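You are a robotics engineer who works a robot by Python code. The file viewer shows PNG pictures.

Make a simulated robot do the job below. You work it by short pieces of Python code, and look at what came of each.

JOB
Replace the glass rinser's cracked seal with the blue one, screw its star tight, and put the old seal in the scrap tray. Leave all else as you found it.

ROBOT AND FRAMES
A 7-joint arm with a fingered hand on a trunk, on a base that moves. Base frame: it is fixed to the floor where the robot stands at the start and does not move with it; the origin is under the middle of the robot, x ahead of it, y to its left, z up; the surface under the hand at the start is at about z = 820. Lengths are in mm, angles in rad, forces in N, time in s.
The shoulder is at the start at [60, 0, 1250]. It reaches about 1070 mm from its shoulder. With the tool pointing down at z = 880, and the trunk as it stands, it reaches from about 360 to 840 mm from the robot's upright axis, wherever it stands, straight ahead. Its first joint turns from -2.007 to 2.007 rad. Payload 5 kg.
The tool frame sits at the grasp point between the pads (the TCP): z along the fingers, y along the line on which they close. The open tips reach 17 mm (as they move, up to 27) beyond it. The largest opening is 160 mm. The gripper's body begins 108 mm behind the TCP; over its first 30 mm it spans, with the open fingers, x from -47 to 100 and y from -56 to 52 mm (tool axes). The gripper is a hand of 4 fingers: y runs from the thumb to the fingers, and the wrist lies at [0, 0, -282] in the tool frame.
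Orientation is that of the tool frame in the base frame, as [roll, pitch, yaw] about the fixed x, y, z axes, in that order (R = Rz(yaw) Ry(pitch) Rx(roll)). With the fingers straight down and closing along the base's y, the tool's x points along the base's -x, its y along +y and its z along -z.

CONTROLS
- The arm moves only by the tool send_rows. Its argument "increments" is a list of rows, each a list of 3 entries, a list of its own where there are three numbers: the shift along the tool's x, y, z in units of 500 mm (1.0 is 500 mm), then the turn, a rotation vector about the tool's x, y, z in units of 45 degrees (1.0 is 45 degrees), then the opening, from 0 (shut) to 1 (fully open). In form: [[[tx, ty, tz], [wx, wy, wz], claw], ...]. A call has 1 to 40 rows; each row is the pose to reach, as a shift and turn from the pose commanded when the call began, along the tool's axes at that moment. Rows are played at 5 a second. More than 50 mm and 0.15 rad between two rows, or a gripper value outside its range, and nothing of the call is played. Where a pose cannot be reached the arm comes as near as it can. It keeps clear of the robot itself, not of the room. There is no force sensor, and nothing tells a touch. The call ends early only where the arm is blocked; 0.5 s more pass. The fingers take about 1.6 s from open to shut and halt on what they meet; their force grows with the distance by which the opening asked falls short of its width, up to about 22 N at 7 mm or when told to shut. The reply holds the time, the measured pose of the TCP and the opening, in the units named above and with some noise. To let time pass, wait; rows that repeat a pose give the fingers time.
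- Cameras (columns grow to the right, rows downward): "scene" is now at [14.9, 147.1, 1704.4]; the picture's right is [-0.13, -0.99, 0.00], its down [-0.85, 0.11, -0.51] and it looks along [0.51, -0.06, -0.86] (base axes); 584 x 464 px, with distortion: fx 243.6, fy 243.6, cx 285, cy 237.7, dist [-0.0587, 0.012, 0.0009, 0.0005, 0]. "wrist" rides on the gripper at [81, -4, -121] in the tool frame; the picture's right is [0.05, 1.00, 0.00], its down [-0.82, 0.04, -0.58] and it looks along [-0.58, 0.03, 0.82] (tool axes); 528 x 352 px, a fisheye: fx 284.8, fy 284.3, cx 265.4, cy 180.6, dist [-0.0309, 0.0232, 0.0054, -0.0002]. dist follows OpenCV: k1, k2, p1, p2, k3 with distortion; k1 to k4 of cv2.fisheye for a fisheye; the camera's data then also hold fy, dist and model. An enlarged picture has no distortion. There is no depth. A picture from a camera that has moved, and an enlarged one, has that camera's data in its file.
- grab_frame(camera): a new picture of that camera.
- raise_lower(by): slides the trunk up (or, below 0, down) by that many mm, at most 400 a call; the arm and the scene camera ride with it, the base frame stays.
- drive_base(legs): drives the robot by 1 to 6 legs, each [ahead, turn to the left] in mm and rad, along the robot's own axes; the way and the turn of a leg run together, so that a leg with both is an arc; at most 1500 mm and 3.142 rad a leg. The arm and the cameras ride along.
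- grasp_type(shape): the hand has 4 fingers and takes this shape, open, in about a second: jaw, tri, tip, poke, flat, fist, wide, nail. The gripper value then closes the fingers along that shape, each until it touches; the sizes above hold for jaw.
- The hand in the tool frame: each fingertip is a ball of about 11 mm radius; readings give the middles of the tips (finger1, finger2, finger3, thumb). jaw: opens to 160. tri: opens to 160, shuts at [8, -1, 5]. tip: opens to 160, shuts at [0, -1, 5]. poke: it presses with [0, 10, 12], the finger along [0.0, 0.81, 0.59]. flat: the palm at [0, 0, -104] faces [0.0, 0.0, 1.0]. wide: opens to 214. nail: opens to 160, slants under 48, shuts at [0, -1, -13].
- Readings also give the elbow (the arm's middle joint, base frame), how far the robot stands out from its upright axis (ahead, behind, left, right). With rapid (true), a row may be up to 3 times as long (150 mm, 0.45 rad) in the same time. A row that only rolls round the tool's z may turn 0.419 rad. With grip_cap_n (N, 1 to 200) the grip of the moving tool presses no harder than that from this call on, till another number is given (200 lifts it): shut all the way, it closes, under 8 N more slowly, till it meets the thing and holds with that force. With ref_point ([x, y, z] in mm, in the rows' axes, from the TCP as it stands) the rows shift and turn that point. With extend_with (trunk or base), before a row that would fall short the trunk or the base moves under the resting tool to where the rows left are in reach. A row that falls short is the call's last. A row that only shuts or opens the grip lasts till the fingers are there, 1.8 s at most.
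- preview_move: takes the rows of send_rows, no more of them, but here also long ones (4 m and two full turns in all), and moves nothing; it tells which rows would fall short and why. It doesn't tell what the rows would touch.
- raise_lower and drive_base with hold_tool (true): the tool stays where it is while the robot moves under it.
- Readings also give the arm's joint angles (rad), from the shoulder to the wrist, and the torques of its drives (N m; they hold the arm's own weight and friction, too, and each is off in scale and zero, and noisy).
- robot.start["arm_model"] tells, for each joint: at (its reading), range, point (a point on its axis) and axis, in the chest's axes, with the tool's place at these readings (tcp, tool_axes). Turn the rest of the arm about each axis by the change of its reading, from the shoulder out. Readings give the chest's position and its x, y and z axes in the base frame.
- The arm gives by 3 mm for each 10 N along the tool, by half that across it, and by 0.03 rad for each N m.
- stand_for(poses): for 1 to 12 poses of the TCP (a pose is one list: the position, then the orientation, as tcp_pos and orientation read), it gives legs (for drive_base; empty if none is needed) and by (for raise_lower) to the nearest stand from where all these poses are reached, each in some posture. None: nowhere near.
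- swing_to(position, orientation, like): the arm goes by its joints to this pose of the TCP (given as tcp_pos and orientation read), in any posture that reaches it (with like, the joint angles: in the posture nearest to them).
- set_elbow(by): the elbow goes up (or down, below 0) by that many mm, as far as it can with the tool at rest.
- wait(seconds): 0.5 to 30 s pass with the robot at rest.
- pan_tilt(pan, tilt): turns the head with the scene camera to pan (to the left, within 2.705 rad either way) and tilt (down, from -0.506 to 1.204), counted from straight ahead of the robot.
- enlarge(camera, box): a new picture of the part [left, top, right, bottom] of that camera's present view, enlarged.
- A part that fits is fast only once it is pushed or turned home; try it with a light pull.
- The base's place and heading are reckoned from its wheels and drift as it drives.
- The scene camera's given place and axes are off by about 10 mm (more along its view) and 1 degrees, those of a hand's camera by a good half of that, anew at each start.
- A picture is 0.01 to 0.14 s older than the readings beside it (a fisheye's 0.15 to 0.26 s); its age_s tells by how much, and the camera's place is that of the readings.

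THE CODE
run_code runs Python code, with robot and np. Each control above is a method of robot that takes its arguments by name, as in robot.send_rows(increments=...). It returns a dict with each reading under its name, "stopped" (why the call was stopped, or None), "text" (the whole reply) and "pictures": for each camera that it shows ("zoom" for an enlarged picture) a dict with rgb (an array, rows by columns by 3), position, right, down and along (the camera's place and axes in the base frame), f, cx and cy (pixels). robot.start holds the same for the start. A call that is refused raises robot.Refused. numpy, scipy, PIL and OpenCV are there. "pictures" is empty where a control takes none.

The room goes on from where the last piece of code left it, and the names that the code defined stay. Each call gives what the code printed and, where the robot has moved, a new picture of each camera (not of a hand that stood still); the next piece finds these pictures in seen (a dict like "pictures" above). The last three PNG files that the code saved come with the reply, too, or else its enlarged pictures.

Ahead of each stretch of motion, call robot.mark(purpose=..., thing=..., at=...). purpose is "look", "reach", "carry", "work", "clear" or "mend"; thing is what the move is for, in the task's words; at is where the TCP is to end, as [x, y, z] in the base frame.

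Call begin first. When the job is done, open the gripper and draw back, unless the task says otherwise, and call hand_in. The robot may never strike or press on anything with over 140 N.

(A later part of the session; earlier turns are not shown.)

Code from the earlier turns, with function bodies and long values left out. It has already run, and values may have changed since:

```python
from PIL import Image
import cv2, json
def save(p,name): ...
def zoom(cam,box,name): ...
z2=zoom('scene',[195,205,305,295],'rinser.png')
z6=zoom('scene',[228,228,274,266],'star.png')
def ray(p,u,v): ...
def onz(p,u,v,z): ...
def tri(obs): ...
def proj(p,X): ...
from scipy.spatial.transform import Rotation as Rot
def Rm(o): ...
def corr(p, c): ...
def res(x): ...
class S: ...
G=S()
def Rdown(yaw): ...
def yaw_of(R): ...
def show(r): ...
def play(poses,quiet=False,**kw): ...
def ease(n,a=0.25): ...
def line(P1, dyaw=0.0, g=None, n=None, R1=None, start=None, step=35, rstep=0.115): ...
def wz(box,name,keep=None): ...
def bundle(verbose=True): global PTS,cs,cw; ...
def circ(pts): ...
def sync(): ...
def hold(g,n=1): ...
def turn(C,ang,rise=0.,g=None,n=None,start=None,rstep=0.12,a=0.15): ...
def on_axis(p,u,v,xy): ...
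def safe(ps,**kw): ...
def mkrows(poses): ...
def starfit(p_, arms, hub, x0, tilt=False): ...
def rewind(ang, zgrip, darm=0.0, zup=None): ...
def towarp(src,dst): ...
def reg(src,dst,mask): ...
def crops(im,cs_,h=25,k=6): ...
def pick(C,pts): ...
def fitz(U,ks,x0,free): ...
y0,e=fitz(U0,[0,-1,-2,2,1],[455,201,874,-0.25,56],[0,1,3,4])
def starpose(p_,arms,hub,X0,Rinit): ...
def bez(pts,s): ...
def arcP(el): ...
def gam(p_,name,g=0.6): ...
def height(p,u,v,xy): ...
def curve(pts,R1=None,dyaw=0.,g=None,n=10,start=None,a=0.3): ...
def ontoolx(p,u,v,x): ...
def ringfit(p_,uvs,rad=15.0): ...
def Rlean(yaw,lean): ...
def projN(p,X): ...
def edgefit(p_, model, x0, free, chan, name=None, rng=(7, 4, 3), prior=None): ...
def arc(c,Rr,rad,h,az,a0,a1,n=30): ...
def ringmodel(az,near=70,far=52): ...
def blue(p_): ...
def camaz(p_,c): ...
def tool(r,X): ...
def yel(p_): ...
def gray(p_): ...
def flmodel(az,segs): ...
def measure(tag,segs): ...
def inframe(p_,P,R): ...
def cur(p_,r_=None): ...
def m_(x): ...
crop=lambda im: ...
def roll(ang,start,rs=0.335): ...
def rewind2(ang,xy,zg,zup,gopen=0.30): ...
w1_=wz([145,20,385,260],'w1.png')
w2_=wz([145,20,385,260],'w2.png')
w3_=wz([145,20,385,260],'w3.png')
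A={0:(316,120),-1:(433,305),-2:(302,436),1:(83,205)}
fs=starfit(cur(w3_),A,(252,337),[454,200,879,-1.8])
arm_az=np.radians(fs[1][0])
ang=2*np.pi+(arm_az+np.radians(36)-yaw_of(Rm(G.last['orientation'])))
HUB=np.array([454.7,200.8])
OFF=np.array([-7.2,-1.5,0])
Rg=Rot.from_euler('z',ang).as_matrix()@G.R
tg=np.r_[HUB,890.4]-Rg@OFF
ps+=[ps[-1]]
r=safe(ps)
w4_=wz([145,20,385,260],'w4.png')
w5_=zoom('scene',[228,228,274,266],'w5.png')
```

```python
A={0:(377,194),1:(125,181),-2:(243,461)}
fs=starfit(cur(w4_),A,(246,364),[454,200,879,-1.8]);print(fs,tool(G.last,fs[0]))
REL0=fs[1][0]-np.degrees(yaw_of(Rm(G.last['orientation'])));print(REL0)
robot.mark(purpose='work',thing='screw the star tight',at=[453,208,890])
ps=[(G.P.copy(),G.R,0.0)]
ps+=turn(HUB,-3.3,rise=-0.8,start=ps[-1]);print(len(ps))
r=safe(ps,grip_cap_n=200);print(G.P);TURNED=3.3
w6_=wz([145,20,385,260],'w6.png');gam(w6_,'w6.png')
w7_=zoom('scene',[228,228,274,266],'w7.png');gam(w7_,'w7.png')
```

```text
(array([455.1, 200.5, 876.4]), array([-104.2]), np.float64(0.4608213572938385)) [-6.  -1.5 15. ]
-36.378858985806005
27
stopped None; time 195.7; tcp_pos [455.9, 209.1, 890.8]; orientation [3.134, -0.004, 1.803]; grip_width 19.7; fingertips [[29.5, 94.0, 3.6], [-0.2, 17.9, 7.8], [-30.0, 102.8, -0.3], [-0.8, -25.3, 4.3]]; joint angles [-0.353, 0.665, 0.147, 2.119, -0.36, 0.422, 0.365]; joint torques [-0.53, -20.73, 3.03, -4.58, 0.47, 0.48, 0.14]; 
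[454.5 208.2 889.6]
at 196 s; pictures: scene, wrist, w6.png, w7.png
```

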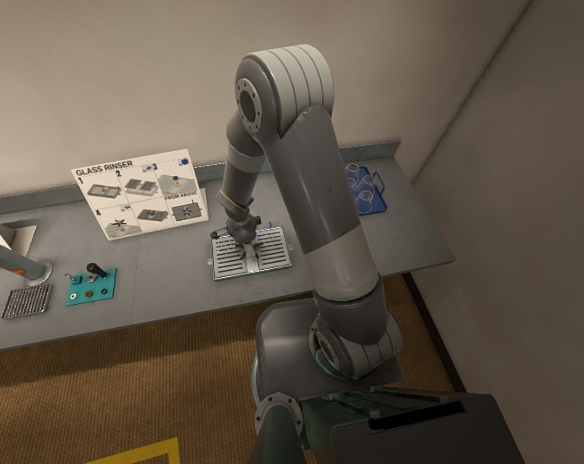

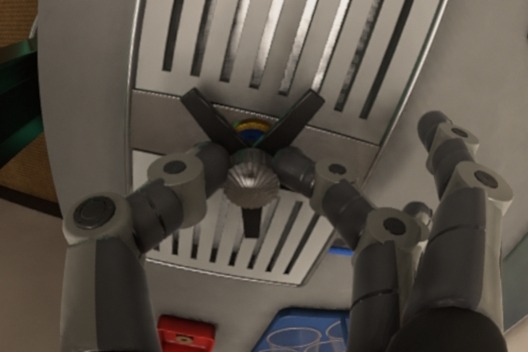

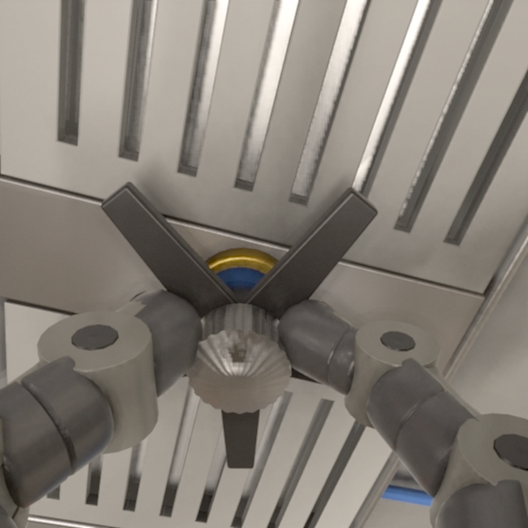

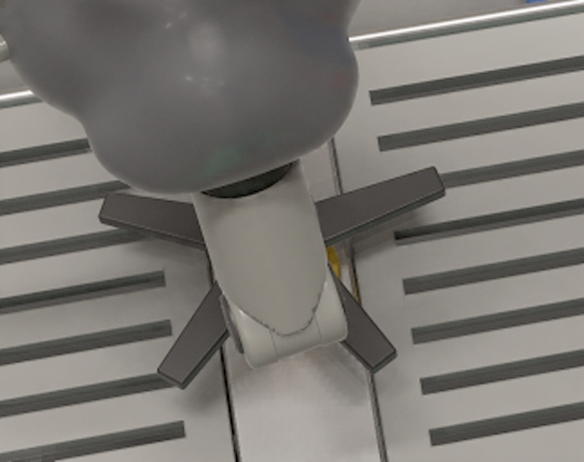

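```python
def lag():
    return np.degrees((yaw_of(Rm(G.last['orientation']))-yaw_of(G.R)+np.pi)%(2*np.pi)-np.pi)
for da in (1.2,0.5,0.4,0.3):
    ps=turn(HUB,-da,rise=-0.24*da,a=0.25)
    r=safe(ps,quiet=True);TURNED+=da
    print(round(TURNED,2),'turns',round((19.5+TURNED)/6.283,3),r['joint torques'],r['tcp_pos'],r['grip_width'],round(lag(),2),r['joint angles'][6])
    if r['stopped'] or r['joint torques'][6]>0.35: break
w8_=wz([145,20,385,260],'w8.png');gam(w8_,'w8.png')
w9_=zoom('scene',[228,228,274,266],'w9.png');gam(w9_,'w9.png')
```

```text
4.5 turns 3.82 [-2.26, -22.86, 1.94, -4.32, 0.51, 1.33, 0.12] [464.3, 203.1, 891.2] 19.6 -0.1 1.199
5.0 turns 3.899 [-1.79, -23.35, 2.2, -5.18, 0.74, 1.35, 0.13] [465.1, 198.9, 890.6] 19.5 -0.1 1.518
5.4 turns 3.963 [-1.39, -23.12, 1.19, -4.99, 0.91, 0.96, 0.19] [463.4, 193.7, 890.6] 19.5 0.13 1.777
5.7 turns 4.011 [-1.81, -21.89, 1.57, -4.73, 0.81, 1.56, 0.35] [462.5, 193.0, 889.9] 19.5 0.25 1.976
at 202 s; pictures: scene, wrist, w8.png, w9.png
```

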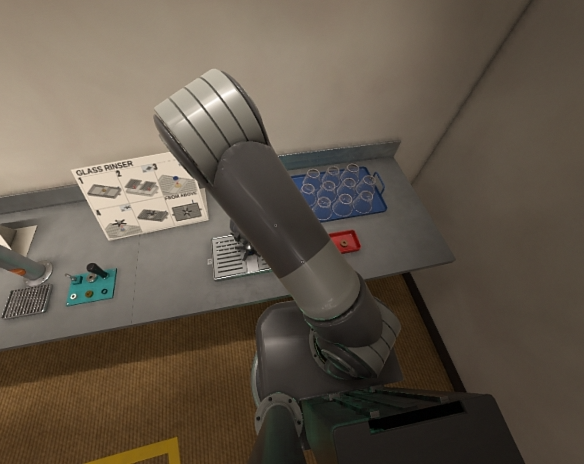

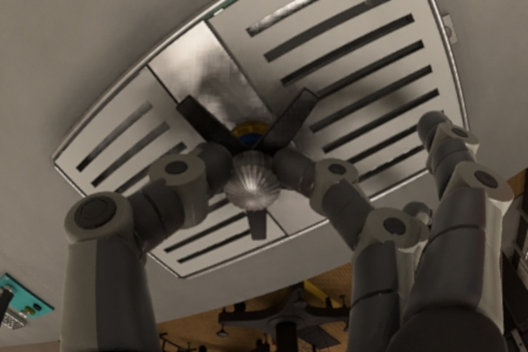

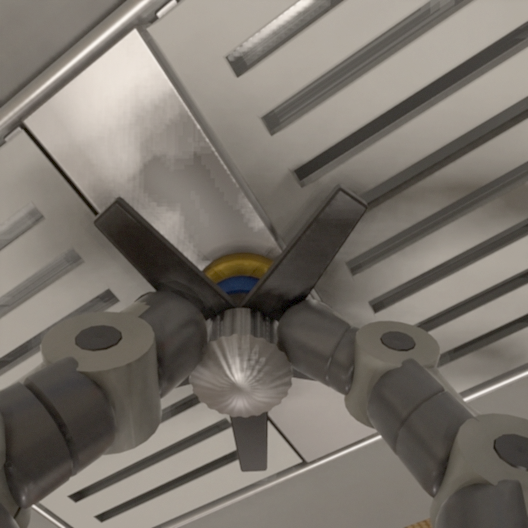

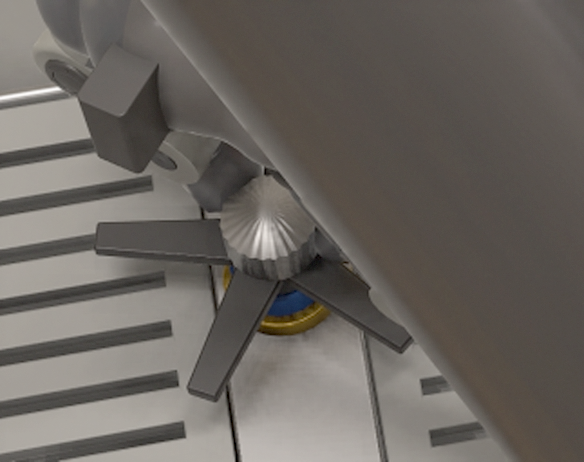

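```python
maskB=np.zeros((462,584),np.uint8);maskB[270:455,10:170]=1;maskB[410:455,10:400]=1;maskB[345:455,245:345]=1
wv9=reg(w9_,z6,maskB)
C9=[(98,245),(205,402),(410,350)]
Image.fromarray(crops(wv9,C9)).save('k3.png')
def armfit(p_,A,hub):
    fs=starfit(cur(p_),A,hub,[454,200,876,yaw_of(G.R)-0.6]);return fs,(fs[1][0]-np.degrees(yaw_of(Rm(G.last['orientation'])))+180)%360-180,tool(G.last,fs[0])
print(armfit(w8_,{0:(353,196),1:(107,211),-2:(254,470)},(242,378)))
```

```text
0.8730623876090179 [[0.9999985694885254, -0.0016993522876873612, -1.0354671478271484], [0.0016993522876873612, 0.9999985694885254, -7.23746395111084]]
((array([455.5, 201. , 875.2]), array([-64.3]), np.float64(1.1478136936392296)), np.float64(-30.410870692622638), array([-10.4,  -2.8,  14.6]))
at 202 s; pictures: k3.png
```

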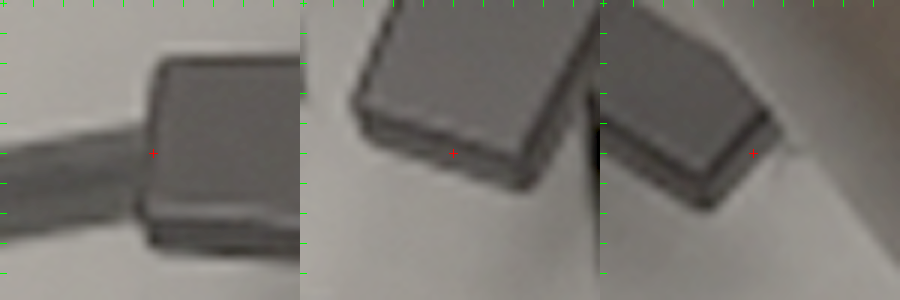

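```python
U9=pick(C9,[(151,136),(139,132),(135,143)])
y=y0.copy();y[3]=1.4;print(*[np.round(v,3).tolist() for v in fitz(U9,[0,1,2],y,[2,3])])
for i in range(3):
    ps=turn(HUB,-0.12,n=2);ps+=[ps[-1]]
    r=safe(ps,quiet=True);TURNED+=0.12
    print(round(TURNED,2),r['joint torques'],r['tcp_pos'],r['grip_width'],round(lag(),2),r['joint angles'][6],r['fingertips'][1],r['fingertips'][3])
    if r['stopped'] or r['joint torques'][6]>0.65: break
x1=wz([145,20,385,260],'x1.png');gam(x1,'x1.png')
x2=zoom('scene',[228,228,274,266],'x2.png');gam(x2,'x2.png')
```

```text
[455.632, 201.988, 872.927, 1.386, 56.188] 1.682
5.82 [-1.77, -23.28, 0.96, -5.09, 2.2, 2.44, 1.73] [462.9, 191.5, 891.6] 19.5 3.11 2.023 [0.4, 18.3, 7.6] [0.1, -24.6, 4.3]
at 202 s; pictures: scene, wrist, x1.png, x2.png
```

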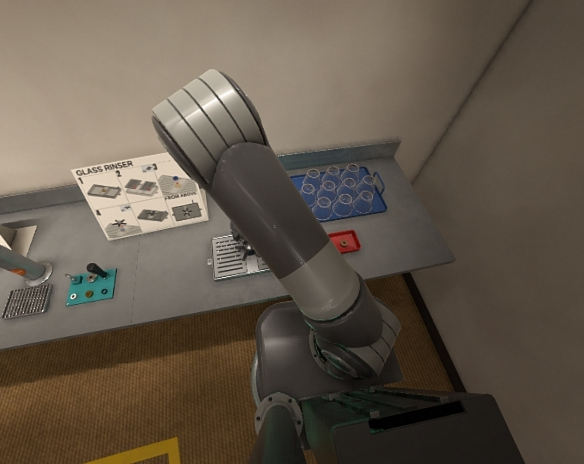

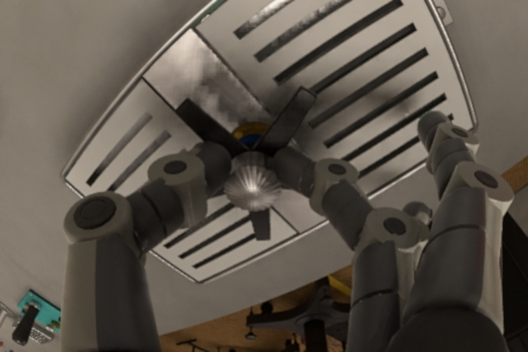

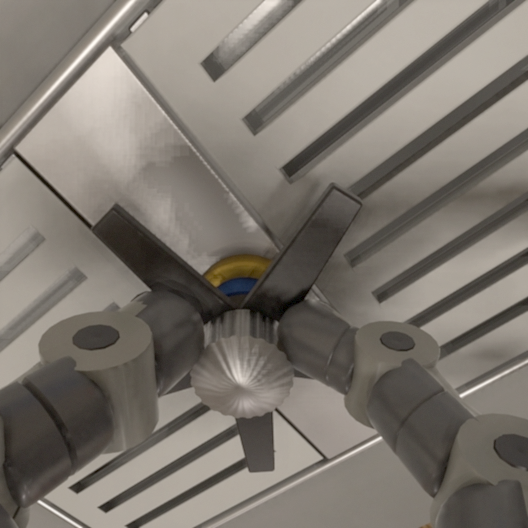

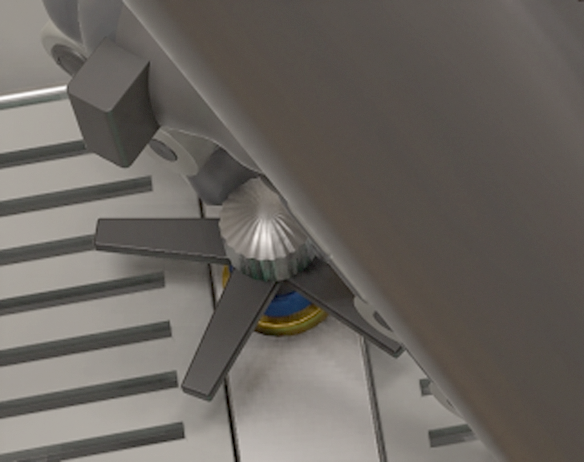

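```python
robot.mark(purpose='clear',thing='tightened star',at=[490,30,1050])
ps=turn(HUB,0.055,n=1,g=0.10)
ps+=[(ps[-1][0],ps[-1][1],0.32)]
Pa=ps[-1][0]
ps+=line(Pa+[0,0,30],g=0.4,n=3,start=ps[-1])
ps+=curve([Pa+[0,0,110],[480,110,1045],[490,30,1050]],g=1.0,n=12,start=ps[-1]);ps+=[ps[-1]]
r=safe(ps)
y1=zoom('scene',[228,228,274,266],'y1.png');gam(y1,'y1.png')
y2=zoom('scene',[60,130,400,320],'y2.png')
```

```text
stopped None; time 207.0; tcp_pos [489.9, 29.5, 1050.4]; orientation [3.139, 0.001, -0.662]; grip_width 160.0; fingertips [[29.6, 125.3, -14.9], [0.0, 90.9, 6.5], [-29.1, 124.5, -15.2], [-0.3, -92.4, 3.8]]; joint angles [-0.668, 0.349, -0.674, 2.15, 0.093, 0.864, 1.791]; joint torques [0.15, -18.0, -2.89, -9.09, -0.14, -0.03, 0.11];
at 207 s; pictures: scene, wrist, y1.png, y2.png
```

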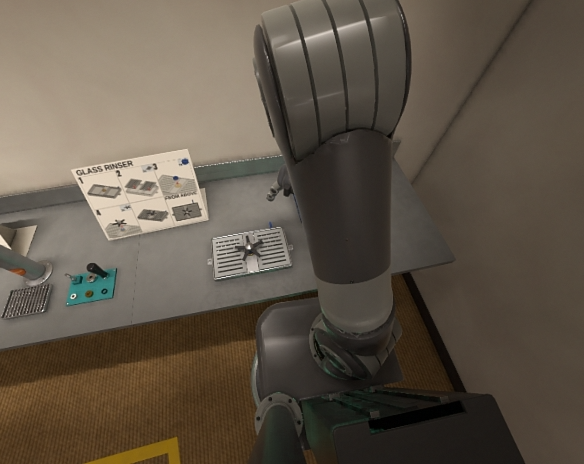

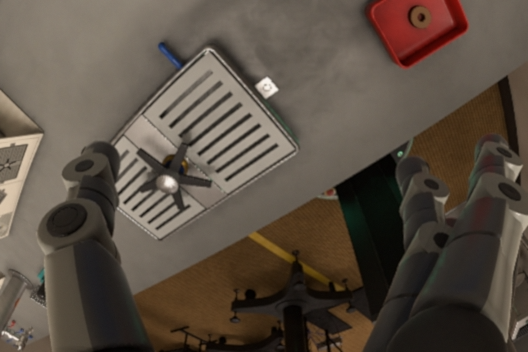

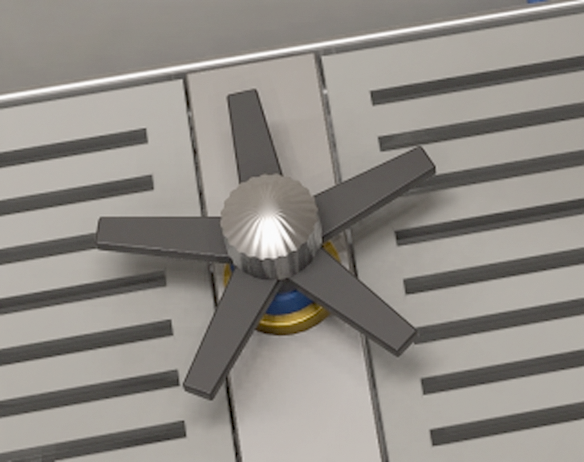

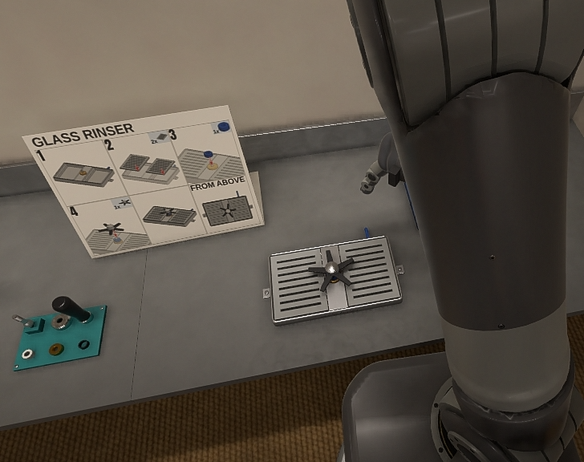

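```python
mask=np.zeros((462,584),np.uint8);mask[410:455,10:570]=1;mask[270:455,10:130]=1;mask[30:455,470:570]=1
wy=reg(y1,z6,mask)
im=np.hstack([crop(z6['rgb']),crop(wy)]);im=(255*(im/255.)**0.6).astype(np.uint8)
for y in range(0,630,50): cv2.line(im,(0,y),(1080,y),(0,255,0),1)
Image.fromarray(im).save('cmp.png')
y3=wz([360,0,475,75],'y3.png')
y4=zoom('scene',[195,205,305,295],'y4.png')
Image.fromarray(np.hstack([z2['rgb'],y4['rgb']])).save('y4.png')
```

```text
0.9795336052892737 [[0.9999994039535522, -0.0010781242744997144, -0.9230883717536926], [0.0010781242744997144, 0.9999994039535522, -7.826350212097168]]
at 207 s; pictures: cmp.png, y3.png, y4.png
```

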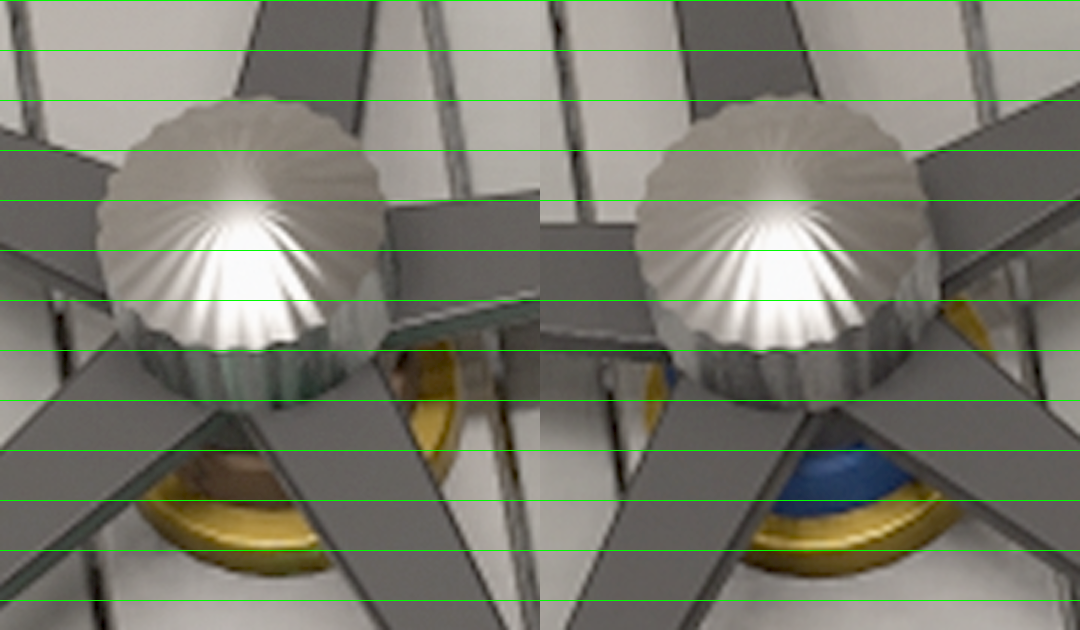

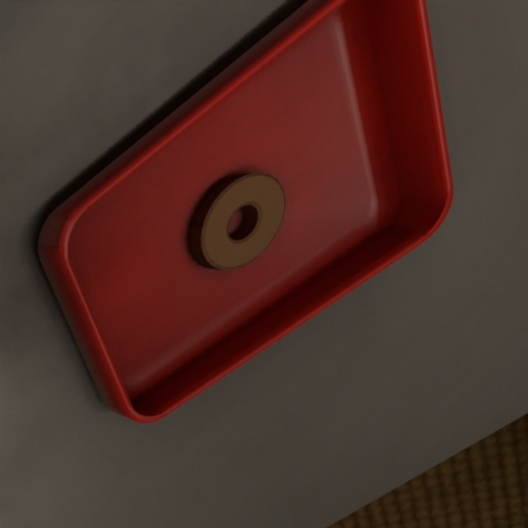

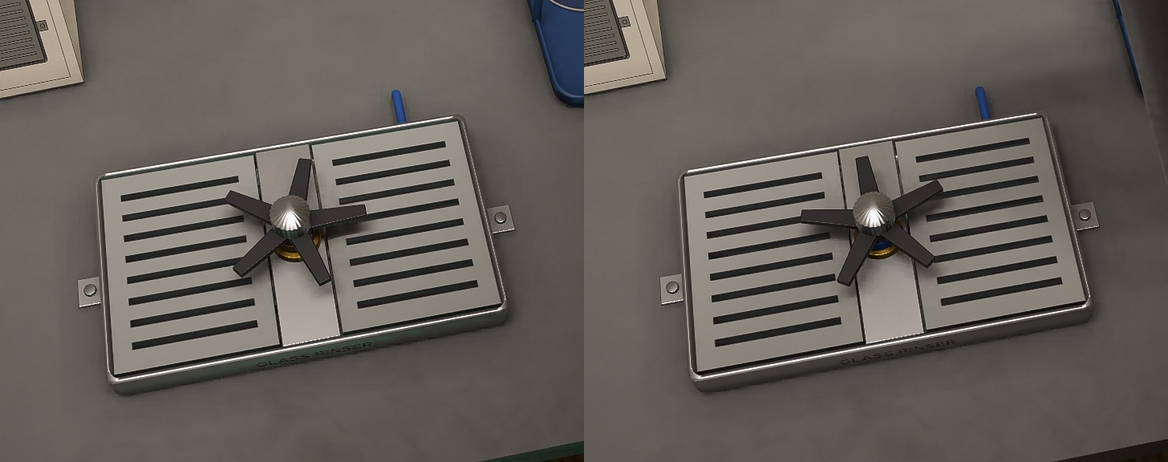

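Request:
hand_in()

```text
Handed in.
```

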